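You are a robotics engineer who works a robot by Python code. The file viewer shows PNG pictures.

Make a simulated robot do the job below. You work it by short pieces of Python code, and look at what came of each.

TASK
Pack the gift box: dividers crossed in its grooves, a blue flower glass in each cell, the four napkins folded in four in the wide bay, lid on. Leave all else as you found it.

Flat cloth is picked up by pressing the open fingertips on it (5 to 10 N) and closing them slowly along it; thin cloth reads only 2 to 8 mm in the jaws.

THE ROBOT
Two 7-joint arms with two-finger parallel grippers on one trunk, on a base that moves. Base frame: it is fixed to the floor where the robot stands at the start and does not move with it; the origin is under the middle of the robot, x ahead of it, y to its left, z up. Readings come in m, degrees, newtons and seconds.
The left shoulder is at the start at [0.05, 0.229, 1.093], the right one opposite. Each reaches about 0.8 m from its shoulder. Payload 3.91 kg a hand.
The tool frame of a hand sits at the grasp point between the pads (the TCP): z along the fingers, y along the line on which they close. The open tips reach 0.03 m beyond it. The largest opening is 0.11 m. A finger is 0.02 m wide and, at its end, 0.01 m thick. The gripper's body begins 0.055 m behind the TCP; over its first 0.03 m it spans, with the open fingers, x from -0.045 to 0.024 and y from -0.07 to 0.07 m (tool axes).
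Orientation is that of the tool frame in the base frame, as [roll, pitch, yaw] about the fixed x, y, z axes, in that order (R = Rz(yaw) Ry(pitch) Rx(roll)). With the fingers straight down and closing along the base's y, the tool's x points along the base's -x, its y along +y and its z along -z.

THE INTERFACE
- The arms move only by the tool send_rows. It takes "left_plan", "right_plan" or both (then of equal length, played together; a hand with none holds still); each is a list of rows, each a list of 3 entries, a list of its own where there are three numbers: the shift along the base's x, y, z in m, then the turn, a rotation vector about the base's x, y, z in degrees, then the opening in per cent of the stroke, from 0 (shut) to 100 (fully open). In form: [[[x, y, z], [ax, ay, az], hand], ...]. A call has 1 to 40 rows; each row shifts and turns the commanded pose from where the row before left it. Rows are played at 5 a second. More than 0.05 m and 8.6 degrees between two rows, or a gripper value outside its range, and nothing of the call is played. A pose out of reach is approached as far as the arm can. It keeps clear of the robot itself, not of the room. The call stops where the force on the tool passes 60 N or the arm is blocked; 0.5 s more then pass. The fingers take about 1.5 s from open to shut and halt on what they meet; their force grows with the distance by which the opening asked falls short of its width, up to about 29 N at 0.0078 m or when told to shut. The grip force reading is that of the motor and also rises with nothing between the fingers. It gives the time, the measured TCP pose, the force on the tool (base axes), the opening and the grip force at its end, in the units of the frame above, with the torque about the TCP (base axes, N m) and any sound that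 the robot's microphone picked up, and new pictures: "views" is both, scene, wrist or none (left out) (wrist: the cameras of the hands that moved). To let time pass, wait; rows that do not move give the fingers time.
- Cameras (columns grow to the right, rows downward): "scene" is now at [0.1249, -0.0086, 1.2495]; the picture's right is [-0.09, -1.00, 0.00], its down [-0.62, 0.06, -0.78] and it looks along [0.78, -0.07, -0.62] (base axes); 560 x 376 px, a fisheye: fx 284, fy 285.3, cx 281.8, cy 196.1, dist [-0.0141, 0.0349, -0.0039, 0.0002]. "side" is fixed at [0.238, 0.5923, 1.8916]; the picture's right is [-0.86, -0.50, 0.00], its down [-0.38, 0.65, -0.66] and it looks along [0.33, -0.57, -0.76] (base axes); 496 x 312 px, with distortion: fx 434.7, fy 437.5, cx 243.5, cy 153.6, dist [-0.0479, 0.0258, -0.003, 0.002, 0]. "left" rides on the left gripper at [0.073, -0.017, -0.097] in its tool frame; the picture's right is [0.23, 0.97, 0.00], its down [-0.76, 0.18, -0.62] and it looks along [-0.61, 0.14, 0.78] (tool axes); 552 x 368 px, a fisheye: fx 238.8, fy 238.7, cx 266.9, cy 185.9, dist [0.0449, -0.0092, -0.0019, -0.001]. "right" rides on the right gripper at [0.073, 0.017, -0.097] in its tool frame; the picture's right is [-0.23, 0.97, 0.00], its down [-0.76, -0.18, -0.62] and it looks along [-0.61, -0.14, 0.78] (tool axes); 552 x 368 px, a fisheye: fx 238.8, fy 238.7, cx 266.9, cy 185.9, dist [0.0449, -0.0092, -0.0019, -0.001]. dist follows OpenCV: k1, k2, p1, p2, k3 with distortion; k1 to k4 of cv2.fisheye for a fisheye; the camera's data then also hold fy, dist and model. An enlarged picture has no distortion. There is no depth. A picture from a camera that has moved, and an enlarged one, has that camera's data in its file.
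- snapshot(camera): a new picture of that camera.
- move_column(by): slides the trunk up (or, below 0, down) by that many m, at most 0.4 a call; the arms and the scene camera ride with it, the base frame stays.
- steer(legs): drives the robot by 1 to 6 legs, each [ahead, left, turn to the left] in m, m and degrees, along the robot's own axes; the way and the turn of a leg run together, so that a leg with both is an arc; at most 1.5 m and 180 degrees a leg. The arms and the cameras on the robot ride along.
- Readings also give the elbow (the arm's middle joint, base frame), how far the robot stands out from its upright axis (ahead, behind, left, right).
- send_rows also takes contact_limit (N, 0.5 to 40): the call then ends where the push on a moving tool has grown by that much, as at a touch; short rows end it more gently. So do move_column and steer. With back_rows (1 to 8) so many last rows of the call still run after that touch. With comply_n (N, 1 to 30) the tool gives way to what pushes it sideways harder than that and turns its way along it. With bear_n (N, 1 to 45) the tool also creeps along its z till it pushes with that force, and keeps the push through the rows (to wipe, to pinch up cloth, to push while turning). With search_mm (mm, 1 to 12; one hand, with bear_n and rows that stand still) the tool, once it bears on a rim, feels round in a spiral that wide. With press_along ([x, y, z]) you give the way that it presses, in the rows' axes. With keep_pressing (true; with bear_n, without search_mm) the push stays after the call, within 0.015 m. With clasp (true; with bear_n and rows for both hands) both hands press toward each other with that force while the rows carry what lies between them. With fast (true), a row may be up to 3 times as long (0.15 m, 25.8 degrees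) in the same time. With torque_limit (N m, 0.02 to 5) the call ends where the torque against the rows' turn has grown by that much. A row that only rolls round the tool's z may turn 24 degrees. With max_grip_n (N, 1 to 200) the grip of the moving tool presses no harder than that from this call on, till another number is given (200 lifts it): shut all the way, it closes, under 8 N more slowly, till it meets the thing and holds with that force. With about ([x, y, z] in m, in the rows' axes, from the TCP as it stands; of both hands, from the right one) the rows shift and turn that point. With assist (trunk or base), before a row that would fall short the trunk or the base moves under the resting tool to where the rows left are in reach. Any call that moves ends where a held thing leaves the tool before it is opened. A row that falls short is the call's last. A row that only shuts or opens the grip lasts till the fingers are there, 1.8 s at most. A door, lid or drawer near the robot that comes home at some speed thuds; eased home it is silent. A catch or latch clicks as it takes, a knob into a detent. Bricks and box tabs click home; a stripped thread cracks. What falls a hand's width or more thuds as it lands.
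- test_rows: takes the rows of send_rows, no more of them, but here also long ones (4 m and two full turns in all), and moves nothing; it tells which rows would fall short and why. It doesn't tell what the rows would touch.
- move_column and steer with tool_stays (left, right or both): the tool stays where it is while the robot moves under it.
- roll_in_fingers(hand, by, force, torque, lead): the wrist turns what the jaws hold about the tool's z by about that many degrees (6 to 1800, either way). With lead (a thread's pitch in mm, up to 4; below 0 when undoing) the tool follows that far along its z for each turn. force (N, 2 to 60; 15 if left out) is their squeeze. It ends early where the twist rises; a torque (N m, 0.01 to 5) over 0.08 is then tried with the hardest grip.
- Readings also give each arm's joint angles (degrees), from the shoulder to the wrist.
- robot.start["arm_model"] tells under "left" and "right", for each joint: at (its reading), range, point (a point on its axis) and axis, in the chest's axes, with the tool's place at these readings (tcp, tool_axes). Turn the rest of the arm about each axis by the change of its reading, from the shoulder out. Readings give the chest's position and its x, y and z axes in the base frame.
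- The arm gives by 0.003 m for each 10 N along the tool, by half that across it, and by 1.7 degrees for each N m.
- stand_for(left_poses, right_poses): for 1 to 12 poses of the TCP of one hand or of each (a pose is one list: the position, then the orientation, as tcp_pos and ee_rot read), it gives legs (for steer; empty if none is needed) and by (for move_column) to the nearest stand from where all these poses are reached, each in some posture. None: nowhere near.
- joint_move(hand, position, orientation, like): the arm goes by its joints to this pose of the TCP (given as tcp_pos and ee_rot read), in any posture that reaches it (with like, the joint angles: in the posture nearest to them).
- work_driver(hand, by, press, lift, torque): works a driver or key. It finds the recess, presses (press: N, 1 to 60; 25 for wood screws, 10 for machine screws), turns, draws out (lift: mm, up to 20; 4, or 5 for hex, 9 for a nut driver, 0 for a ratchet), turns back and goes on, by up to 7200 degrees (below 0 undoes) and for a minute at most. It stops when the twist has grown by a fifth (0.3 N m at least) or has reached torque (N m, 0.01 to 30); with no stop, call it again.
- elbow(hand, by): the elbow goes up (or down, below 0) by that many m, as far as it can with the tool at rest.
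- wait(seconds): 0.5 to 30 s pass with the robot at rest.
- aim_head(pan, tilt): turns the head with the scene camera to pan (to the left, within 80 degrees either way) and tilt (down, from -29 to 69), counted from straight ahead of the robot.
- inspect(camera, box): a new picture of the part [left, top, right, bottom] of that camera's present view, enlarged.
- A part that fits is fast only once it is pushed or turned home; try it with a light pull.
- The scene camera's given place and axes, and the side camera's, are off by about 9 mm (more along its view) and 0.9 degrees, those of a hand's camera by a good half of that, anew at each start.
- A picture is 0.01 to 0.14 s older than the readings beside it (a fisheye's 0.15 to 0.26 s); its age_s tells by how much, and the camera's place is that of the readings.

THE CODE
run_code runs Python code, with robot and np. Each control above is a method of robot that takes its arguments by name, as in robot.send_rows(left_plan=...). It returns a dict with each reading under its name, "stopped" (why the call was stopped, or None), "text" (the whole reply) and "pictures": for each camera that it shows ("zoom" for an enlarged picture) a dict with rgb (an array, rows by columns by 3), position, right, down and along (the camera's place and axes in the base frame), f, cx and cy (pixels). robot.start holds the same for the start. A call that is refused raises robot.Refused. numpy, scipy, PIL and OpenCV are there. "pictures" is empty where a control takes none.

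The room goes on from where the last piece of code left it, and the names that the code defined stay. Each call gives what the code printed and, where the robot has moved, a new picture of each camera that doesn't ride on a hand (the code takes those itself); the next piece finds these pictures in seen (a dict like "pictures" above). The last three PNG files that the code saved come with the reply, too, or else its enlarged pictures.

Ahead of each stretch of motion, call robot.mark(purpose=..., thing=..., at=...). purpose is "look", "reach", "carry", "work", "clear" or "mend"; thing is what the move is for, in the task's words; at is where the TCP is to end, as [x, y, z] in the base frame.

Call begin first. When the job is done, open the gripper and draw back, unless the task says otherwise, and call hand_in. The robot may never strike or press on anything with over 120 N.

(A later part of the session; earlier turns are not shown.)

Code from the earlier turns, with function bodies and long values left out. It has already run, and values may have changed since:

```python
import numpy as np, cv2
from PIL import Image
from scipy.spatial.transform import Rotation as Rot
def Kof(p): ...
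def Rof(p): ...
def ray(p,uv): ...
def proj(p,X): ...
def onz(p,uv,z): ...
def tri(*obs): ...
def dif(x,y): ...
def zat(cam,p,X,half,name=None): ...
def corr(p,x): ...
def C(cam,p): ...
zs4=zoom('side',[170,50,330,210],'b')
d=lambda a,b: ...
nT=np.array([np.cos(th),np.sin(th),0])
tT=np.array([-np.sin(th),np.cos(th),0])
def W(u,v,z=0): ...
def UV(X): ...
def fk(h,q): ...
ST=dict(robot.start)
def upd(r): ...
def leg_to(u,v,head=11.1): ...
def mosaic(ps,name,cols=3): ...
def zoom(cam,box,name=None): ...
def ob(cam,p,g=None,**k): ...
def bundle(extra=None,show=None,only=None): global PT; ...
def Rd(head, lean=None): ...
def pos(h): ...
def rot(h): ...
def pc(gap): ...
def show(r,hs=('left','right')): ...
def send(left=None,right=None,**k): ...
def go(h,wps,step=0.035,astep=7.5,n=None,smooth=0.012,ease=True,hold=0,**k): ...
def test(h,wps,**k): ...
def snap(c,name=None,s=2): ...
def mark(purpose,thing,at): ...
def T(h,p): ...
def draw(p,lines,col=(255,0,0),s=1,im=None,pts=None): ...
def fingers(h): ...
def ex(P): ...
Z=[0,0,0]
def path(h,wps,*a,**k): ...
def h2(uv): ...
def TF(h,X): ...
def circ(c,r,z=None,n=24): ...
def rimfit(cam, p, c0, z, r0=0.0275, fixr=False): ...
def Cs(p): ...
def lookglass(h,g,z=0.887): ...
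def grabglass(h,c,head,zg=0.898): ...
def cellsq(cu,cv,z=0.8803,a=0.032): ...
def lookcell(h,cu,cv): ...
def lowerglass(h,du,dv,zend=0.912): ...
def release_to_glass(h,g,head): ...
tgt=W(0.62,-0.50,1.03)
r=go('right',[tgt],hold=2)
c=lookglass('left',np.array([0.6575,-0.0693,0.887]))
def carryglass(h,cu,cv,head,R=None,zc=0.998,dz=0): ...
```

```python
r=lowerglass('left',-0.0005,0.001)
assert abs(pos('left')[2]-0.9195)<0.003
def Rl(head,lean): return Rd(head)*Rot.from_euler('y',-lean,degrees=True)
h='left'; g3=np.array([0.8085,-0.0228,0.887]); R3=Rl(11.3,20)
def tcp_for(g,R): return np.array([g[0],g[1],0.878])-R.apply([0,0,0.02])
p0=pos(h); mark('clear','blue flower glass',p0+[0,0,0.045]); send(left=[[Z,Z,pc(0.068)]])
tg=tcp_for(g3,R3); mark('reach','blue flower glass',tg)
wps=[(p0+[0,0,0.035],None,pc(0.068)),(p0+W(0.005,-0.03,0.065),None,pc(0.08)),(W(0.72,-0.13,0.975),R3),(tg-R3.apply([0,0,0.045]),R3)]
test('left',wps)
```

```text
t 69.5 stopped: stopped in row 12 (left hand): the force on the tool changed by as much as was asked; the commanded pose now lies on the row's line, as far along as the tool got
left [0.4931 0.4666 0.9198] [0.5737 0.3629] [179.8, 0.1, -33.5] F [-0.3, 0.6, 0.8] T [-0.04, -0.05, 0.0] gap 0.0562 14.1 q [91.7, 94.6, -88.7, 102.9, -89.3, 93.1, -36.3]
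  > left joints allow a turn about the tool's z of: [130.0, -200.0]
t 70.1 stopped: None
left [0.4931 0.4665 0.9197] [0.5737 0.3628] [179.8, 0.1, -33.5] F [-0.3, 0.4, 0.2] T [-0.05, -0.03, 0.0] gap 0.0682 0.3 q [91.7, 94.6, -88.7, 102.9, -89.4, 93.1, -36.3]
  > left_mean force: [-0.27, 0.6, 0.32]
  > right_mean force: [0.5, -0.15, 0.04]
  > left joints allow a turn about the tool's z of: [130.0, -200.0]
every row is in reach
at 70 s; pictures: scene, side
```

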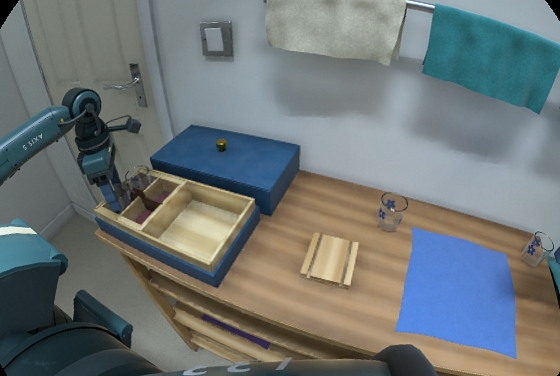

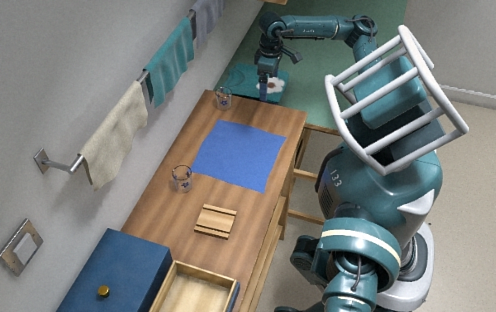

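```python
S10=snap('scene'); g4=onz(Cs(zs4),(196,82),0.887); print(g4,UV(g4))
zq=zoom('scene',[510,220,560,275]); g4,rr=rimfit('scene',zq,g4,0.887)
tg4=tcp_for(g4,R3)
wr=[(W(0.72,-0.53,0.985),R3,pc(0.08)),(tg4-R3.apply([0,0,0.045]),R3)]
def both(wl,wr,hold=0,step=0.035,check=True,smooth=0.012,**k):
    n=max(len(path('left',wl,step,smooth=smooth)),len(path('right',wr,step,smooth=smooth)))
    a=path('left',wl,step,n=n,smooth=smooth); b=path('right',wr,step,n=n,smooth=smooth)
    if check:
        t=robot.test_rows(left_plan=a,right_plan=b)['text']; print(t); assert t.startswith('every row is in reach')
    a+=[[Z,Z,a[-1][2]]]*hold; b+=[[Z,Z,b[-1][2]]]*hold
    return send(left=a,right=b,**k)
both(wps,wr,hold=2)
c3=lookglass('left',g3); i1=np.array(Image.open('a.png'))
c4=lookglass('right',g4); i2=np.array(Image.open('a.png'))
mosaic([i1,i2,draw(C('scene',zq),[circ(g4,rr)])],'a')
```

```text
[ 0.8923 -0.3913  0.887 ] [ 0.8003 -0.5557  0.887 ]
rim [ 0.8943 -0.3907] [ 0.8023 -0.5555] r 0.0275 n 72 inl 71
every row is in reach
t 76.7 stopped: None
left [ 0.7858 -0.0275  0.9395] [ 0.7658 -0.1783] [179.9, 20.0, -168.5] F [0.0, 0.4, 0.2] T [-0.07, 0.02, -0.03] gap 0.0802 0.1 q [93.6, 8.0, -90.5, 80.0, -105.6, 84.7, -106.9]
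right [ 0.8726 -0.3954  0.939 ] [ 0.7802 -0.556 ] [-179.9, 19.8, -168.6] F [-0.8, -0.3, -0.1] T [0.05, -0.12, 0.01] gap 0.0807 0.1 q [100.0, 64.2, -99.4, 87.0, -93.5, 71.6, -156.5]
  > left_mean force: [0.24, 0.32, 0.04]
  > right_mean force: [-0.81, -0.53, 0.01]
  > left joints allow a turn about the tool's z of: [60.0, -310.0]
  > right joints allow a turn about the tool's z of: [330.0, -10.0]
rim [ 0.8104 -0.025 ] [ 0.7904 -0.1805] r 0.0276 n 72 inl 72
in tool [-0.0052 -0.0025  0.0577]
rim [ 0.8927 -0.395 ] [ 0.8    -0.5594] r 0.028 n 72 inl 71
in tool [-0.001  -0.0034  0.0556]
at 77 s; pictures: scene, side, a.png
```

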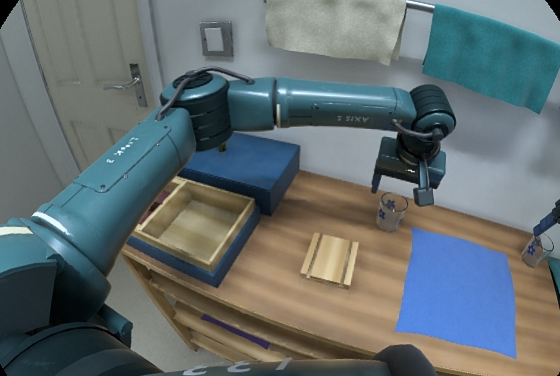

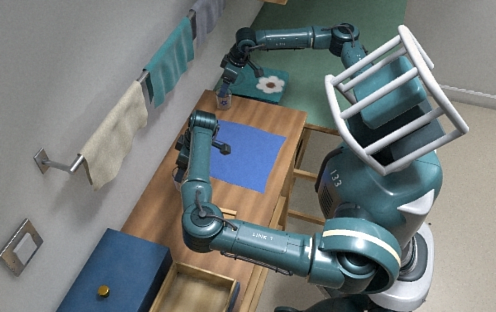

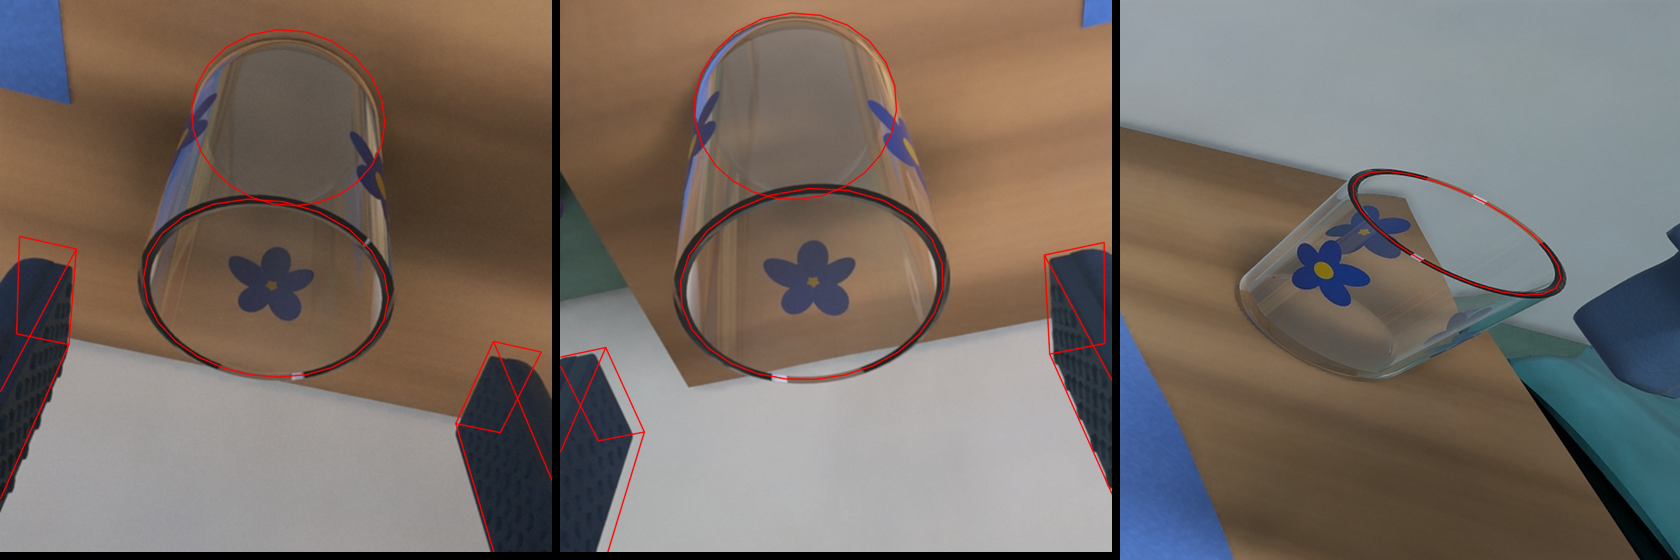

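```python
def rescale(h,c,r):
    cam=C(h,snap(h))['position']; return cam+(c-cam)*0.0273/r
c3b=rescale('left',c3,0.0276); c4b=rescale('right',c4,0.028); print(c3b,c4b)
t3=tcp_for(c3b,R3)+[0,0,0.001]; t4=tcp_for(c4b,R3)+[0,0,0.002]
mark('reach','blue flower glass',t3)
both([(t3,R3,pc(0.072))],[(t4,R3,pc(0.072))],step=0.02)
r=send(left=[[Z,Z,0]],right=[[Z,Z,0]],max_grip_n=18)
assert 0.05<ST['left_finger_gap']<0.06 and 0.05<ST['right_finger_gap']<0.06
GZ={'left':pos('left')[2],'right':pos('right')[2]}
OFF={'left':TF('left',c3b),'right':TF('right',c4b)}; print(OFF)
```

```text
[ 0.809  -0.0254  0.8884] [ 0.8897 -0.3951  0.89  ]
every row is in reach
t 77.8 stopped: None
left [ 0.8025 -0.0262  0.897 ] [ 0.7824 -0.1802] [179.8, 19.9, -169.0] F [-0.3, 0.5, 0.1] T [-0.07, -0.03, -0.01] gap 0.0722 0.0 q [89.7, 6.3, -93.1, 75.0, -108.3, 80.1, -109.3]
right [ 0.8828 -0.3964  0.8988] [ 0.79   -0.5589] [179.9, 20.2, -168.7] F [-1.0, -0.4, 0.2] T [0.05, -0.13, 0.02] gap 0.0717 0.0 q [95.1, 62.8, -100.3, 84.3, -94.8, 65.8, -157.1]
  > left joints allow a turn about the tool's z of: [60.0, -310.0]
  > right joints allow a turn about the tool's z of: [330.0, -10.0]
t 78.7 stopped: None
left [ 0.8027 -0.0263  0.8977] [ 0.7826 -0.1803] [179.8, 19.9, -169.0] F [-0.3, 0.3, 0.2] T [-0.05, 0.02, -0.02] gap 0.0566 16.0 q [89.8, 6.4, -93.1, 75.1, -108.3, 80.1, -109.3]
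right [ 0.8828 -0.3965  0.8989] [ 0.79  -0.559] [-180.0, 20.2, -168.7] F [-0.9, -0.3, -0.1] T [0.05, -0.15, 0.02] gap 0.0571 16.2 q [95.1, 62.9, -100.3, 84.3, -94.9, 65.7, -157.0]
  > left_mean force: [-0.03, 0.45, 0.18]
  > right_mean force: [-1.03, -0.48, 0.06]
  > left joints allow a turn about the tool's z of: [60.0, -310.0]
  > right joints allow a turn about the tool's z of: [330.0, -10.0]
{'left': array([-0.0028, -0.0004,  0.011 ]), 'right': array([-0.0035,  0.    ,  0.0108])}
at 79 s; pictures: scene, side
```

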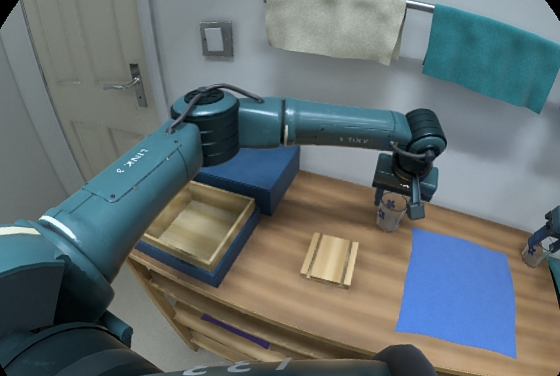

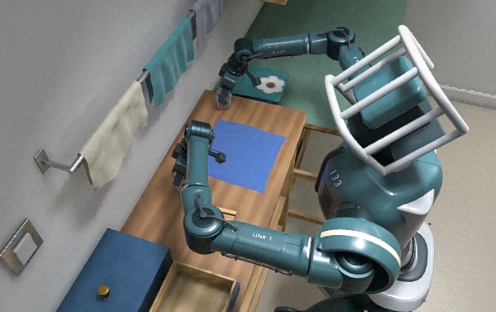

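```python
RL=Rl(146.3,20); cell=W(0.640,0.2932); off=RL.apply(OFF['left']); off[2]=0; ct=cell-off
p0=pos('left'); q0=pos('right')
mark('carry','blue flower glass',ct+[0,0,0.92])
wl=[p0+W(-0.008,0,0.04),(W(0.73,-0.14,0.995),Rl(18,20)),(ct+W(0,-0.09,1.003),RL),(ct+W(0,-0.015,0.998),RL),(ct+[0,0,0.985],RL),(ct+[0,0,0.968],RL)]
wr=[q0+W(-0.008,0,0.04),(W(0.73,-0.53,0.995)),(W(0.62,-0.36,1.0),Rl(40,20))]
both(wl,wr,hold=2)
def lookcell(h,cu,cv):
    q=zoom(h,[170,20,380,230]); g=T(h,OFF[h]); c,rr=rimfit(h,q,g,g[2]); print('glass in tool',TF(h,c))
    q2=zat('scene',snap('scene'),W(cu,cv,0.9),36)
    L=[circ(c,rr),circ(c,0.0255,c[2]-0.064),cellsq(cu,cv)]
    im=draw(C(h,q),L,s=2); Image.fromarray(im).save('a.png'); mosaic([draw(C('scene',q2),L),q2],'b',2); return q
q=lookcell('left',0.640,0.2932)
```

```text
every row is in reach
t 85.2 stopped: None
left [0.5765 0.4074 0.9682] [0.6441 0.2888] [-179.7, 19.9, -33.8] F [-0.2, 0.3, -0.5] T [-0.05, -0.03, 0.01] gap 0.0566 16.0 q [118.2, 66.0, -117.4, 94.1, -86.1, 106.5, -20.6]
right [ 0.6779 -0.2334  0.9998] [ 0.6203 -0.3595] [180.0, 20.0, -140.2] F [-1.2, -0.3, -1.1] T [0.05, -0.18, -0.02] gap 0.0571 15.7 q [108.2, 64.9, -92.0, 129.8, -86.7, 80.1, -142.7]
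  > left_mean force: [-0.17, 0.33, -0.6]
  > right_mean force: [-1.1, -0.3, -1.23]
  > left joints allow a turn about the tool's z of: [150.0, -190.0]
  > right joints allow a turn about the tool's z of: [310.0, -30.0]
rim [0.5695 0.4103] [0.6379 0.293 ] r 0.0272 n 66 inl 52
glass in tool [-0.0038  0.0015  0.0113]
at 85 s; pictures: scene, side, a.png, b.png
```

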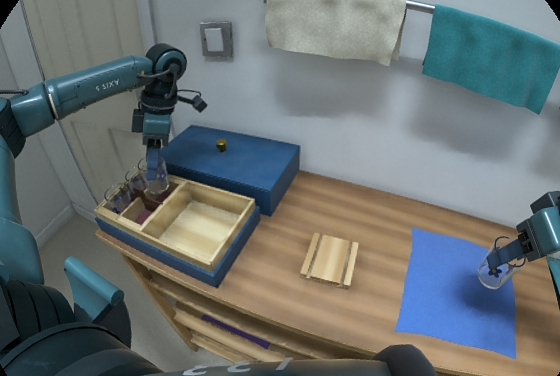

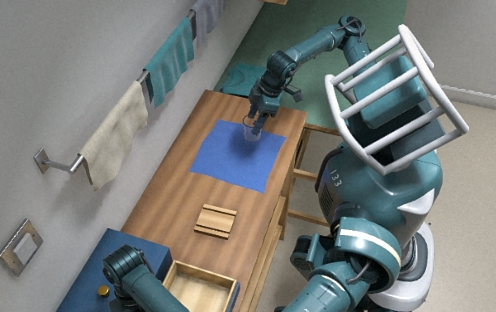

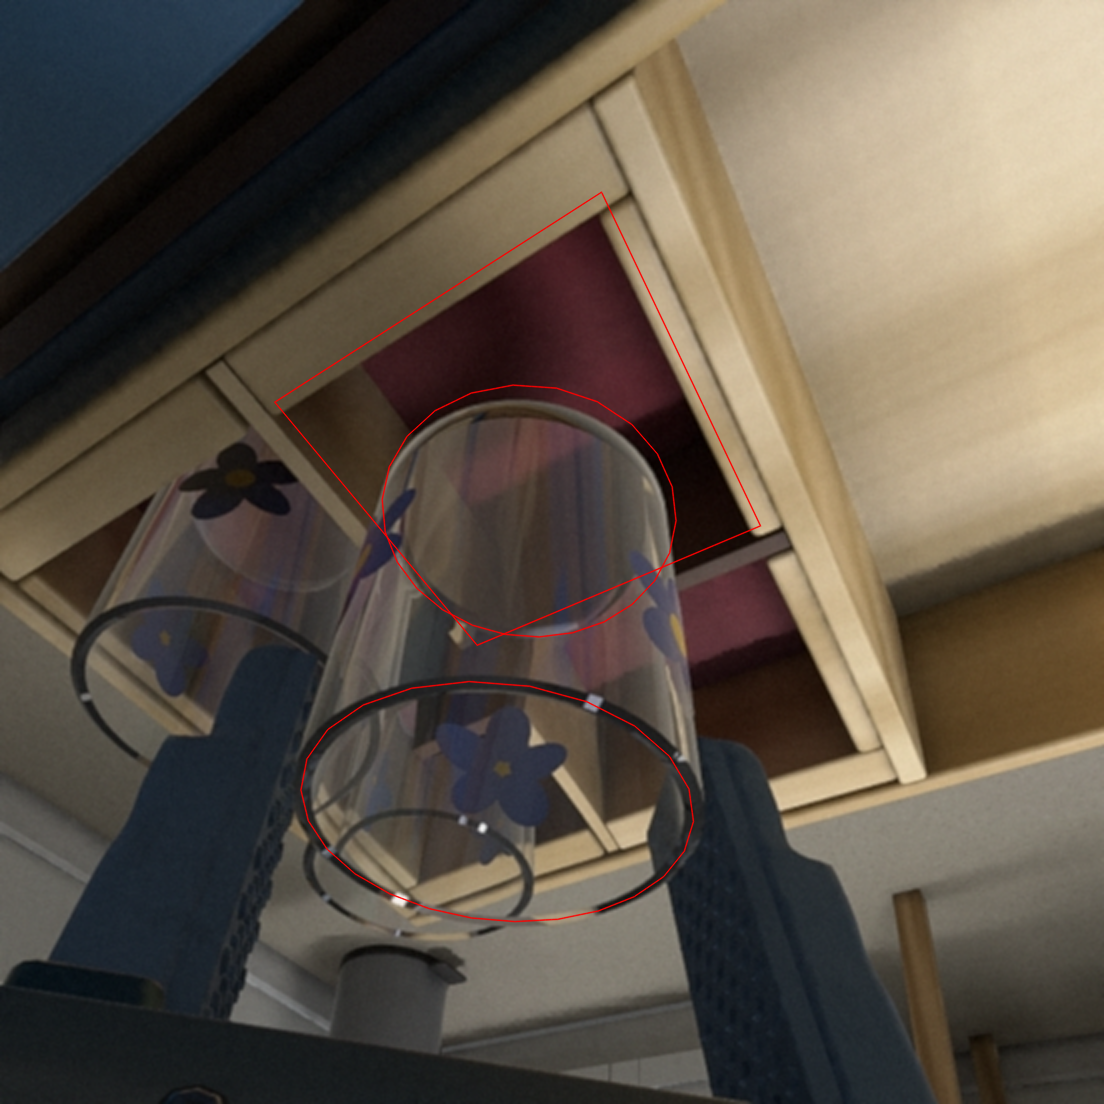

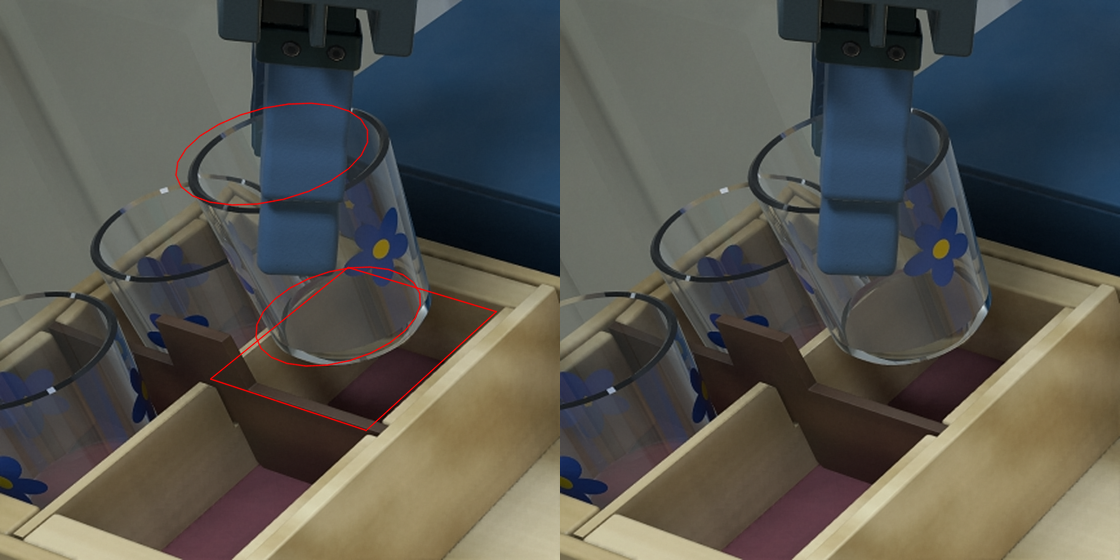

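```python
r=lowerglass('left',0.0003,0.0015)
q2=zat('scene',snap('scene'),W(0.612,0.326,0.89),40,'a')
for v in (0.06,0.12):
    pass
RR=Rl(56.3,20); print(robot.stand_for(right_poses=[list(map(float,W(0.572,0.288,z)))+list(map(float,RR.as_euler('xyz',degrees=True))) for z in (0.92,1.0)])['text'])
```

```text
t 88.2 stopped: stopped in row 12 (left hand): the force on the tool changed by as much as was asked; the commanded pose now lies on the row's line, as far along as the tool got
left [0.5763 0.4082 0.9193] [0.6441 0.2896] [-179.8, 19.9, -33.8] F [-0.2, 0.6, -0.6] T [-0.07, -0.04, 0.03] gap 0.0566 15.8 q [112.3, 66.5, -118.4, 94.8, -88.7, 100.3, -19.6]
  > left joints allow a turn about the tool's z of: [150.0, -190.0]
legs: [[-0.075, 0.3, 0.0]]
by: 0.0
at 88 s; pictures: scene, side, a.png
```

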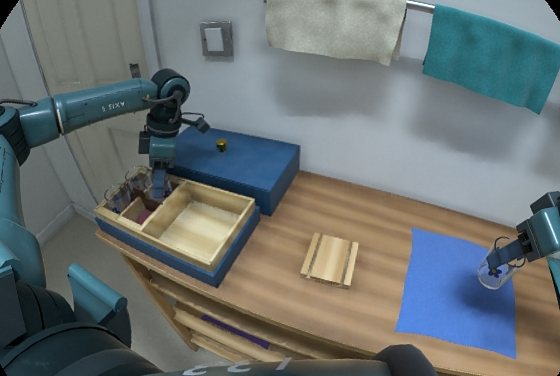

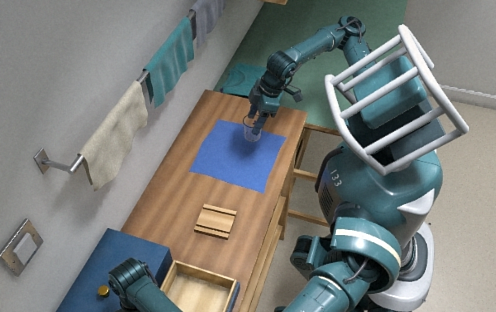

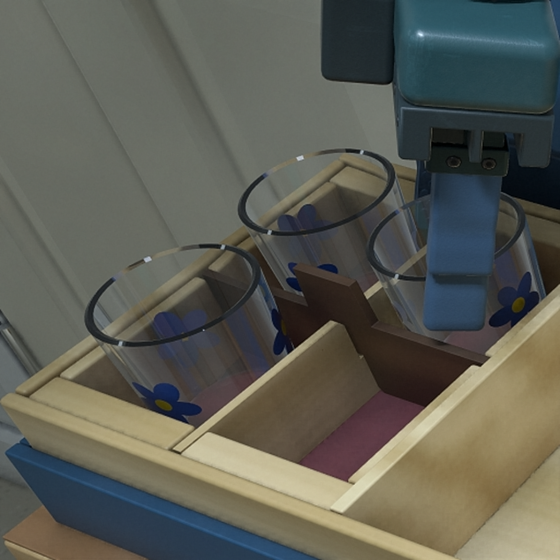

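```python
p0=pos('left'); mark('clear','blue flower glass',W(0.60,0.22,1.03)); send(left=[[Z,Z,pc(0.067)]])
wl=[(p0+[0,0,0.04],None,pc(0.067)),(p0+W(-0.005,-0.01,0.07),Rl(140,18)),(W(0.60,0.20,1.03),Rd(50),pc(0.067))]
test('left',wl); go('left',wl)
for dv in (0.28,0.33,0.38):
    print(dv); test('right',[(W(0.57,0.288-dv-0.05,1.0),RR),(W(0.57,0.288-dv,0.99),RR),(W(0.57,0.288-dv,0.915),RR)])
```

```text
t 88.8 stopped: None
left [0.5764 0.4083 0.9192] [0.6442 0.2897] [-179.8, 19.9, -33.8] F [-0.1, 0.4, 0.3] T [-0.06, -0.01, 0.02] gap 0.0665 0.0 q [112.3, 66.5, -118.4, 94.7, -88.7, 100.3, -19.6]
  > left_mean force: [-0.13, 0.5, -0.06]
  > right_mean force: [-1.06, -0.41, -0.96]
  > left joints allow a turn about the tool's z of: [150.0, -190.0]
every row is in reach
t 92.9 stopped: None
left [0.5502 0.3119 1.0301] [0.6    0.2001] [-180.0, 0.1, -129.7] F [-0.1, 0.5, 0.1] T [-0.07, -0.01, 0.0] gap 0.0665 0.1 q [124.7, 75.1, -105.2, 114.2, -74.4, 103.1, -101.2]
  > left joints allow a turn about the tool's z of: [70.0, -270.0]
0.28
every row is in reach
0.33
every row is in reach
0.38
every row is in reach
at 93 s; pictures: scene, side
```

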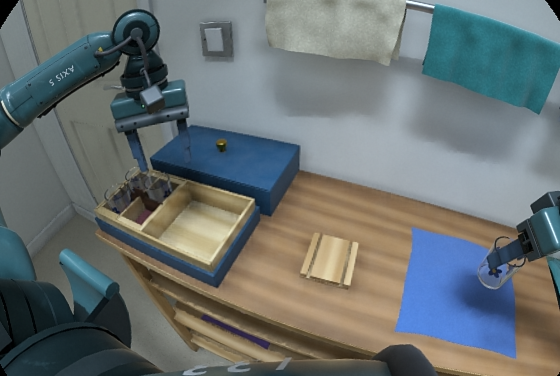

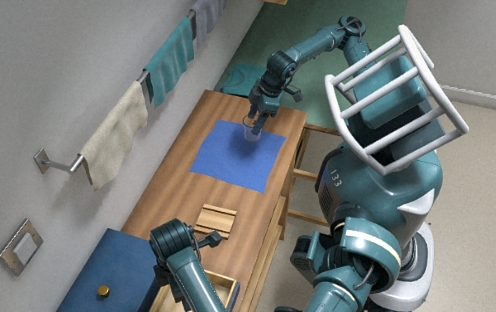

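```python
cell=W(0.5735,0.2935); off=RR.apply(OFF['right']); off[2]=0; ct=cell-off
mark('carry','blue flower glass',ct+[0,0,0.92])
r=upd(robot.steer(legs=[leg_to(0.222,0.155)])); show(r); print(ST['robot x, y, heading'])
wr=[(ct+W(0.0,-0.09,1.003),RR),(ct+W(0,-0.015,0.998),RR),(ct+[0,0,0.985],RR),(ct+[0,0,0.972],RR)]
t=robot.test_rows(right_plan=path('right',wr))['text']; print(t); assert t.startswith('every')
go('right',wr,hold=2)
q=lookcell('right',0.5735,0.2935)
```

```text
t 96.2 stopped: None
left [0.4807 0.6133 1.0304] [0.5898 0.5093] [180.0, 0.1, -129.3] F [-0.1, 0.4, 0.1] T [-0.06, 0.0, -0.01] gap 0.0665 0.0 q [124.7, 75.1, -105.1, 114.2, -74.4, 103.2, -101.2]
right [0.6133 0.0691 0.9997] [ 0.6151 -0.0503] [179.9, 20.0, -139.7] F [-0.8, -0.4, -0.7] T [0.03, -0.1, -0.01] gap 0.0571 16.1 q [108.2, 64.9, -92.0, 129.7, -86.7, 80.2, -142.7]
[0.1878, 0.1953, 11.6]
every row is in reach
t 99.3 stopped: None
right [0.5021 0.3932 0.9716] [0.5684 0.2892] [179.7, 20.0, -123.8] F [-0.7, -0.5, -1.1] T [0.08, -0.11, 0.0] gap 0.0571 16.1 q [105.4, 0.1, -92.5, 104.1, -93.0, 73.7, -118.3]
  > left_mean force: [0.06, 0.42, -0.05]
  > right_mean force: [-0.72, -0.26, -1.29]
  > right joints allow a turn about the tool's z of: [290.0, -50.0]
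rim [0.5076 0.4003] [0.5752 0.295 ] r 0.0274 n 70 inl 53
glass in tool [-0.0053 -0.0007  0.0114]
at 99 s; pictures: scene, side, a.png, b.png
```

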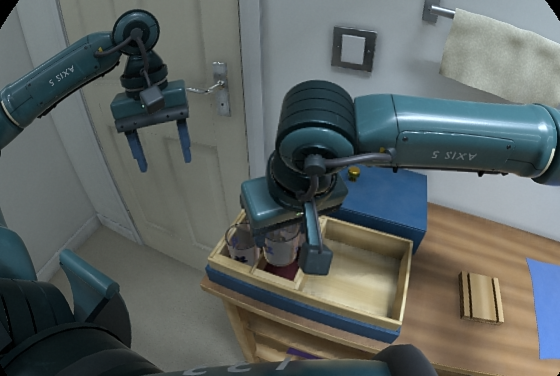

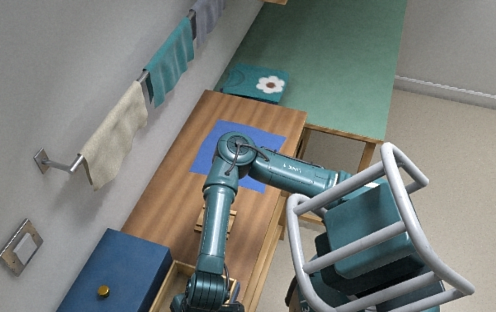

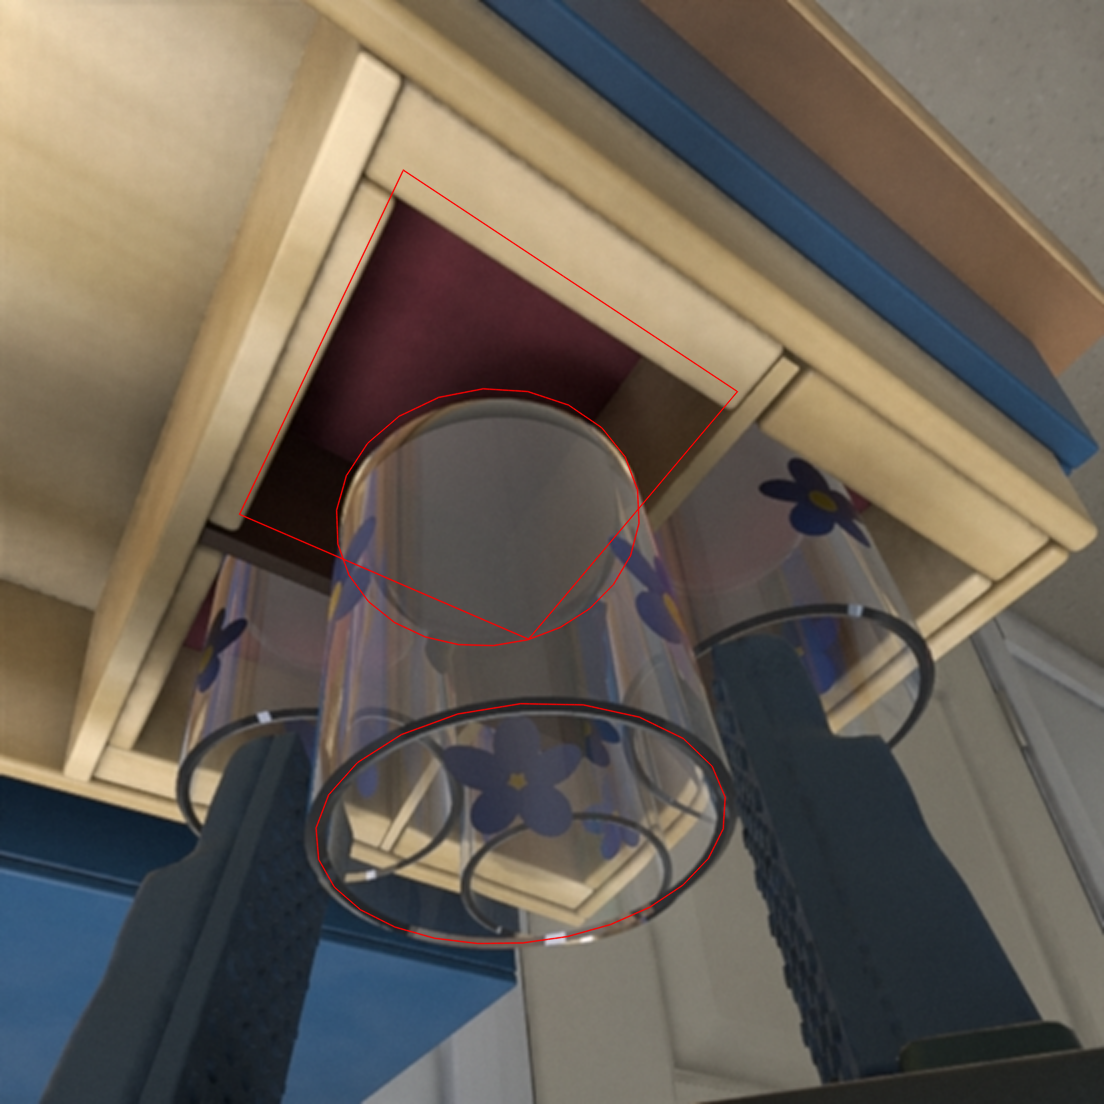

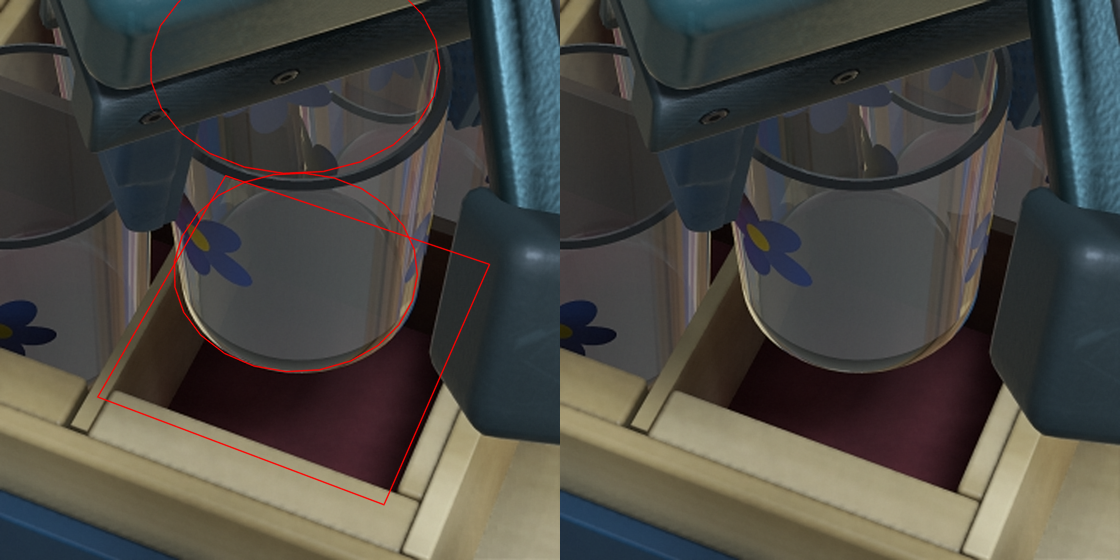

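```python
r=lowerglass('right',0.0013,-0.001)
assert abs(pos('right')[2]-0.9204)<0.004
p0=pos('right'); mark('clear','blue flower glass',W(0.60,0.0,1.02)); send(right=[[Z,Z,pc(0.066)]])
wr=[(p0+[0,0,0.04],None,pc(0.066)),(p0+W(0,-0.02,0.075)),(W(0.58,-0.04,1.02),Rd(11.3),pc(0.05))]
t=robot.test_rows(right_plan=path('right',wr))['text']; print(t); assert t.startswith('every')
go('right',wr,hold=1)
S11=snap('scene'); q2=zat('scene',S11,W(0.612,0.326,0.89),55,'a'); zw=zat('scene',S11,W(0.612,0.165,0.87),70,'b'); zlid=zat('scene',S11,W(0.81,0.23,0.89),80,'c')
```

```text
t 102.5 stopped: stopped in row 13 (right hand): the force on the tool changed by as much as was asked; the commanded pose now lies on the row's line, as far along as the tool got
right [0.5034 0.3924 0.9205] [0.5695 0.2881] [179.8, 20.0, -123.7] F [-0.8, -0.2, 0.0] T [0.05, -0.1, -0.02] gap 0.0571 15.7 q [100.9, -0.5, -98.0, 105.1, -99.6, 69.7, -115.8]
  > right joints allow a turn about the tool's z of: [310.0, -50.0]
t 103.2 stopped: None
right [0.5034 0.3924 0.9205] [0.5695 0.2881] [-180.0, 19.9, -123.7] F [-0.7, -0.2, -0.3] T [0.03, -0.11, -0.01] gap 0.0661 0.1 q [101.0, -0.6, -98.1, 105.0, -99.5, 69.9, -115.7]
  > left_mean force: [0.07, 0.46, 0.0]
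  > right_mean force: [-0.75, -0.13, -0.15]
  > right joints allow a turn about the tool's z of: [310.0, -50.0]
every row is in reach
t 106.5 stopped: None
right [0.5768 0.0722 1.0199] [ 0.5799 -0.0402] [179.8, 0.1, -168.5] F [0.6, 0.2, -0.4] T [-0.02, 0.06, 0.02] gap 0.0507 0.1 q [112.2, 54.4, -91.8, 122.8, -70.2, 96.4, -110.6]
  > right joints allow a turn about the tool's z of: [290.0, -60.0]
at 107 s; pictures: scene, side, a.png, b.png, c.png
```

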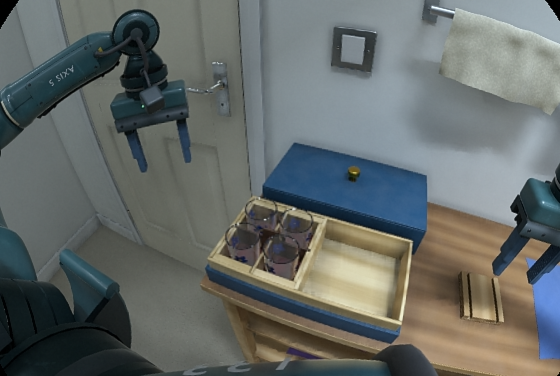

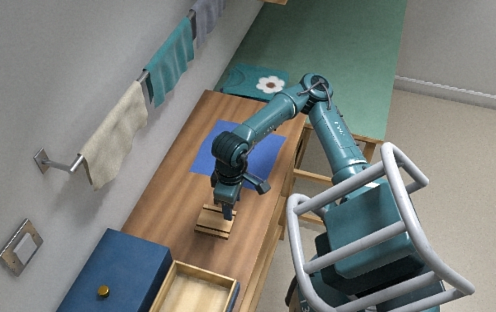

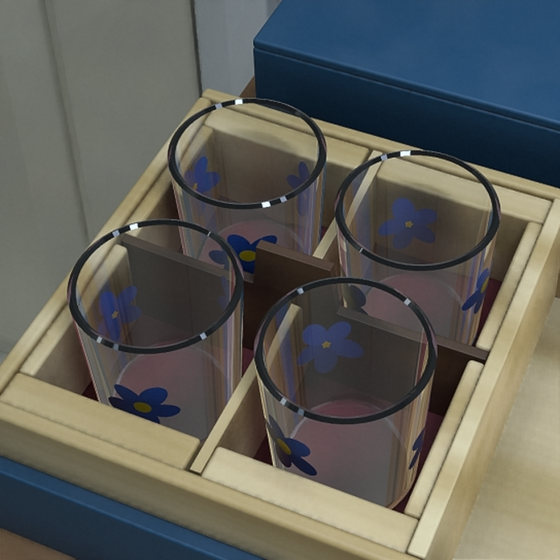

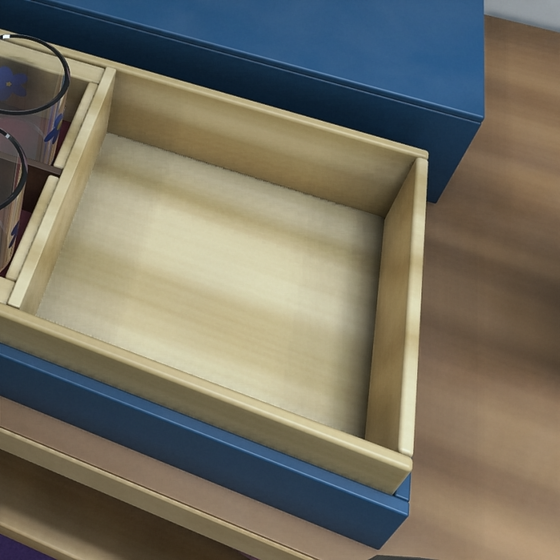

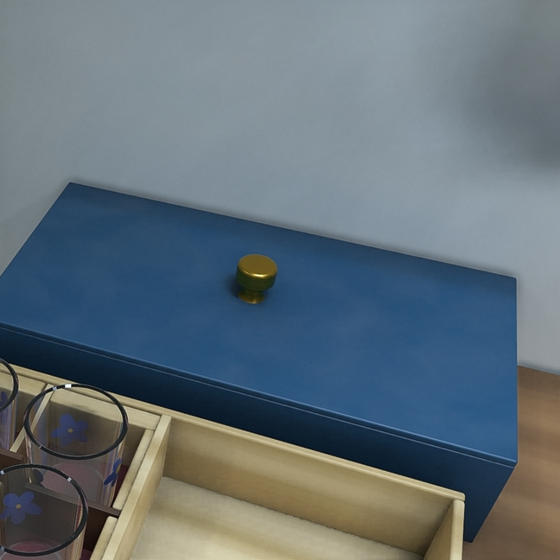

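```python
mark('reach','napkin',W(0.672,-0.25,0.851))
r=upd(robot.steer(legs=[leg_to(0.222,-0.31)])); show(r); print(ST['robot x, y, heading'])
r=upd(robot.aim_head(pan=0,tilt=48)); S12=snap('scene','a')
zn4=zat('scene',S12,W(0.672,-0.356,0.822),85,'b')
```

```text
t 111.0 stopped: None
left [0.5769 0.149  1.0302] [0.5948 0.0351] [180.0, 0.2, -130.8] F [-0.2, 0.3, 0.0] T [-0.05, -0.01, 0.0] gap 0.0665 0.0 q [124.7, 75.1, -105.1, 114.3, -74.5, 103.1, -101.2]
right [ 0.6587 -0.395   1.0198] [ 0.5703 -0.5144] [179.8, 0.1, -170.0] F [0.5, -0.1, -0.6] T [0.0, 0.05, 0.01] gap 0.0507 0.0 q [112.2, 54.4, -91.9, 122.8, -70.3, 96.4, -110.6]
[0.2737, -0.2626, 10.1]
at 112 s; pictures: scene, side, a.png, b.png
```

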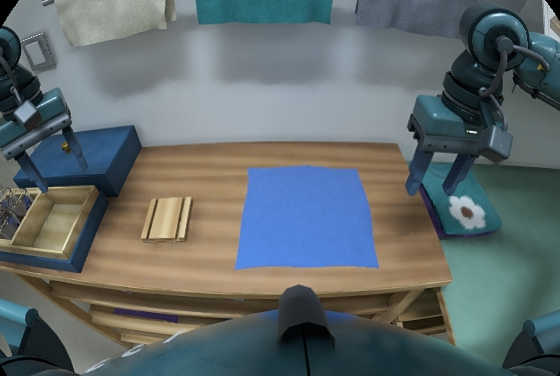

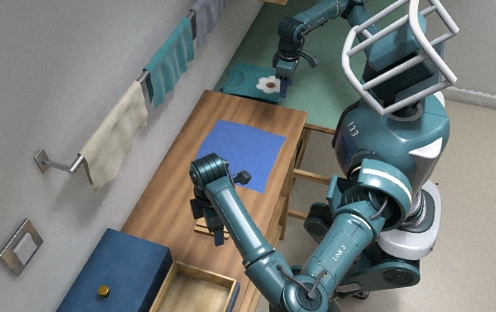

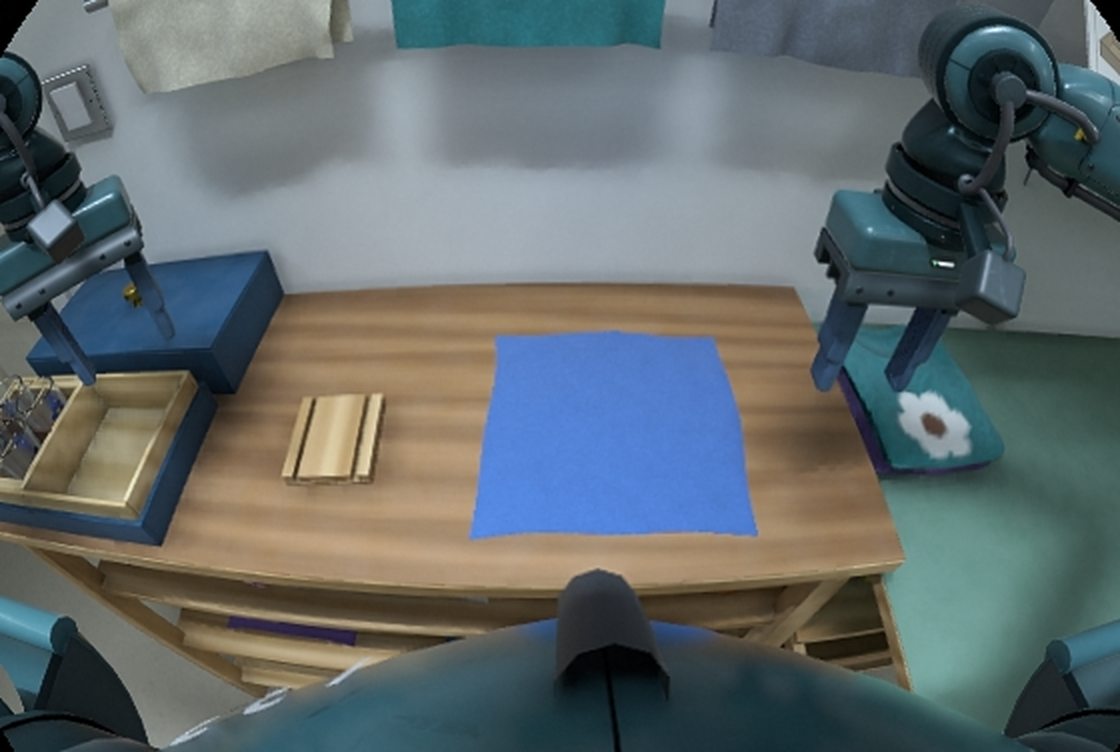

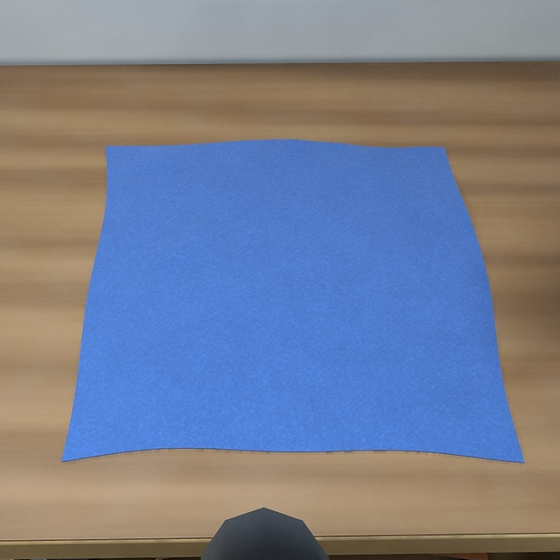

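```python
def ortho(q,u0,u1,v0,v1,z,res=0.0005,grid=0.05):
    us=np.arange(u1,u0,-res); vs=np.arange(v1,v0,-res); VV,UU=np.meshgrid(vs,us)
    X=UU[...,None]*nT+VV[...,None]*tT+[0,0,z]; uv=proj(q,X.reshape(-1,3)).reshape(*UU.shape,2).astype(np.float32)
    im=cv2.remap(q['rgb'],uv[...,0],uv[...,1],cv2.INTER_LINEAR); raw=im.copy()
    if grid:
        for u in np.arange(np.ceil(u0/grid)*grid,u1,grid):
            y=int(round((u1-u)/res)); im[y:y+1,::4]=255; cv2.putText(im,'%.2f'%u,(2,y-2),0,0.35,(255,255,0),1)
        for v in np.arange(np.ceil(v0/grid)*grid,v1,grid):
            x=int(round((v1-v)/res)); im[::4,x:x+1]=255; cv2.putText(im,'%.2f'%v,(x+2,10),0,0.35,(255,255,0),1)
    return im,raw,UU,VV
def bluemask(raw):
    f=raw.astype(int); return ((f[...,2]-f[...,0])>60)&(f[...,2]>110)
ZT=0.821
im,raw,UU,VV=ortho(C('scene',zn4),0.5,0.85,-0.53,-0.18,ZT+0.001); Image.fromarray(im).save('a.png')
m=bluemask(raw)
for s1,s2 in [(1,1),(1,-1),(-1,1),(-1,-1)]:
    k=np.argmax(np.where(m,s1*UU+s2*VV,-9)); print(s1,s2,UU.flat[k].round(4),VV.flat[k].round(4))
print('centroid',UU[m].mean(),VV[m].mean(),'area',m.sum()*0.0005**2)
i=np.argmin(abs(UU[:,0]-UU[m].mean())); print(VV[i][m[i]].max(),VV[i][m[i]].min())
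for v in (-0.26,-0.36,-0.45):
    j=np.argmin(abs(VV[0]-v)); print(v,UU[:,j][m[:,j]].min(),UU[:,j][m[:,j]].max())
```

```text
1 1 0.7975 -0.2405
1 -1 0.7935 -0.486
-1 1 0.5485 -0.2335
-1 -1 0.545 -0.4805
centroid 0.6751645550966465 -0.36288997457928945 area 0.061072249999999995
-0.23900000000000005 -0.49000000000000027
-0.26 0.5520000000000328 0.7975000000000058
-0.36 0.5525000000000327 0.8035000000000051
-0.45 0.5490000000000331 0.7940000000000061
at 112 s; pictures: a.png
```

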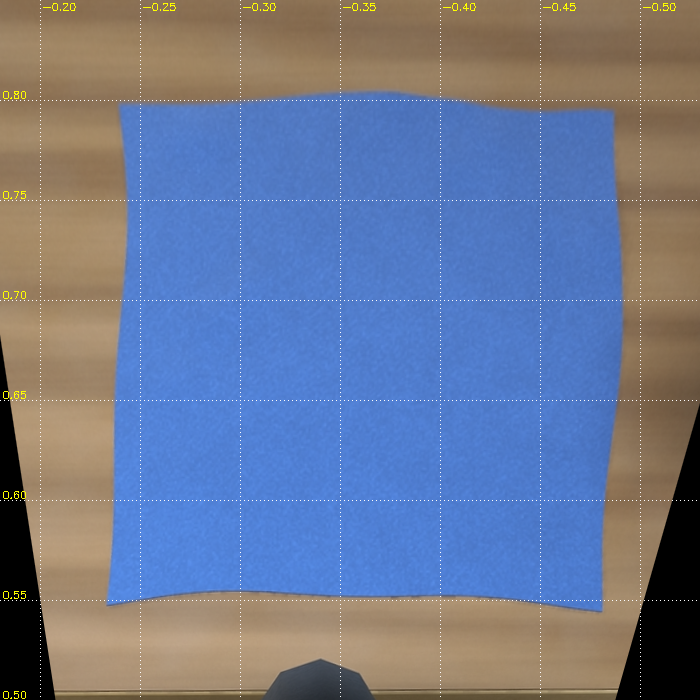

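```python
RLn=Rl(101.0,-15); RRn=Rl(-79.0,-15)
def tip2tcp(P,R): return np.array(P)-R.apply([0,0,0.03])
PL=W(0.675,-0.260,ZT); PR=W(0.672,-0.468,ZT)
mark('reach','napkin',tip2tcp(PL,RLn))
wl=[(W(0.65,-0.17,0.97),Rl(90,-12),pc(0.046)),(tip2tcp(PL+[0,0,0.035],RLn),RLn)]
wr=[(W(0.64,-0.52,0.97),Rl(-60,-12),pc(0.046)),(tip2tcp(PR+[0,0,0.035],RRn),RRn)]
both(wl,wr,hold=2)
La=snap('left'); Ra=snap('right')
ims=[]
for h,p in (('left',La),('right',Ra)):
    im,raw,UU,VV=ortho(C(h,p),0.52,0.83,-0.52,-0.2,ZT+0.001,res=0.0006); ims.append(im); m=bluemask(raw)
    v=UV(T(h,[0,0,0.03]))[1]
    for dv in (0,0.02,0.04):
        j=np.argmin(abs(VV[0]-(v-dv*(1 if h=='left' else -1)))); a,b=UU[:,j][m[:,j]].min(),UU[:,j][m[:,j]].max(); print(h,VV[0,j].round(3),round(a,4),round(b,4),round((a+b)/2,4))
mosaic(ims+[La,Ra],'a',2)
```

```text
every row is in reach
t 115.9 stopped: None
left [ 0.7109 -0.1176  0.8849] [ 0.675  -0.2523] [-180.0, -14.9, -78.9] F [0.0, 0.6, -0.1] T [-0.07, 0.0, -0.01] gap 0.0466 0.0 q [101.9, 31.1, -110.2, 100.4, -75.8, 60.9, -24.9]
right [ 0.7509 -0.3382  0.8848] [ 0.6717 -0.4764] [-180.0, -15.2, 101.0] F [0.1, 0.1, -0.6] T [0.01, 0.01, 0.02] gap 0.0477 0.1 q [97.1, 46.8, -104.2, 103.7, -78.1, 67.8, -37.5]
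  > left_mean force: [0.25, 0.75, -0.25]
  > right_mean force: [0.3, 0.36, -0.94]
  > left joints allow a turn about the tool's z of: [140.0, -220.0]
  > right joints allow a turn about the tool's z of: [220.0, -130.0]
left -0.26 0.5534 0.794 0.6737
left -0.28 0.5546 0.794 0.6743
left -0.3 0.5552 0.7952 0.6752
right -0.469 0.545 0.7976 0.6713
right -0.448 0.548 0.7976 0.6728
right -0.429 0.551 0.7988 0.6749
at 116 s; pictures: scene, side, a.png
```

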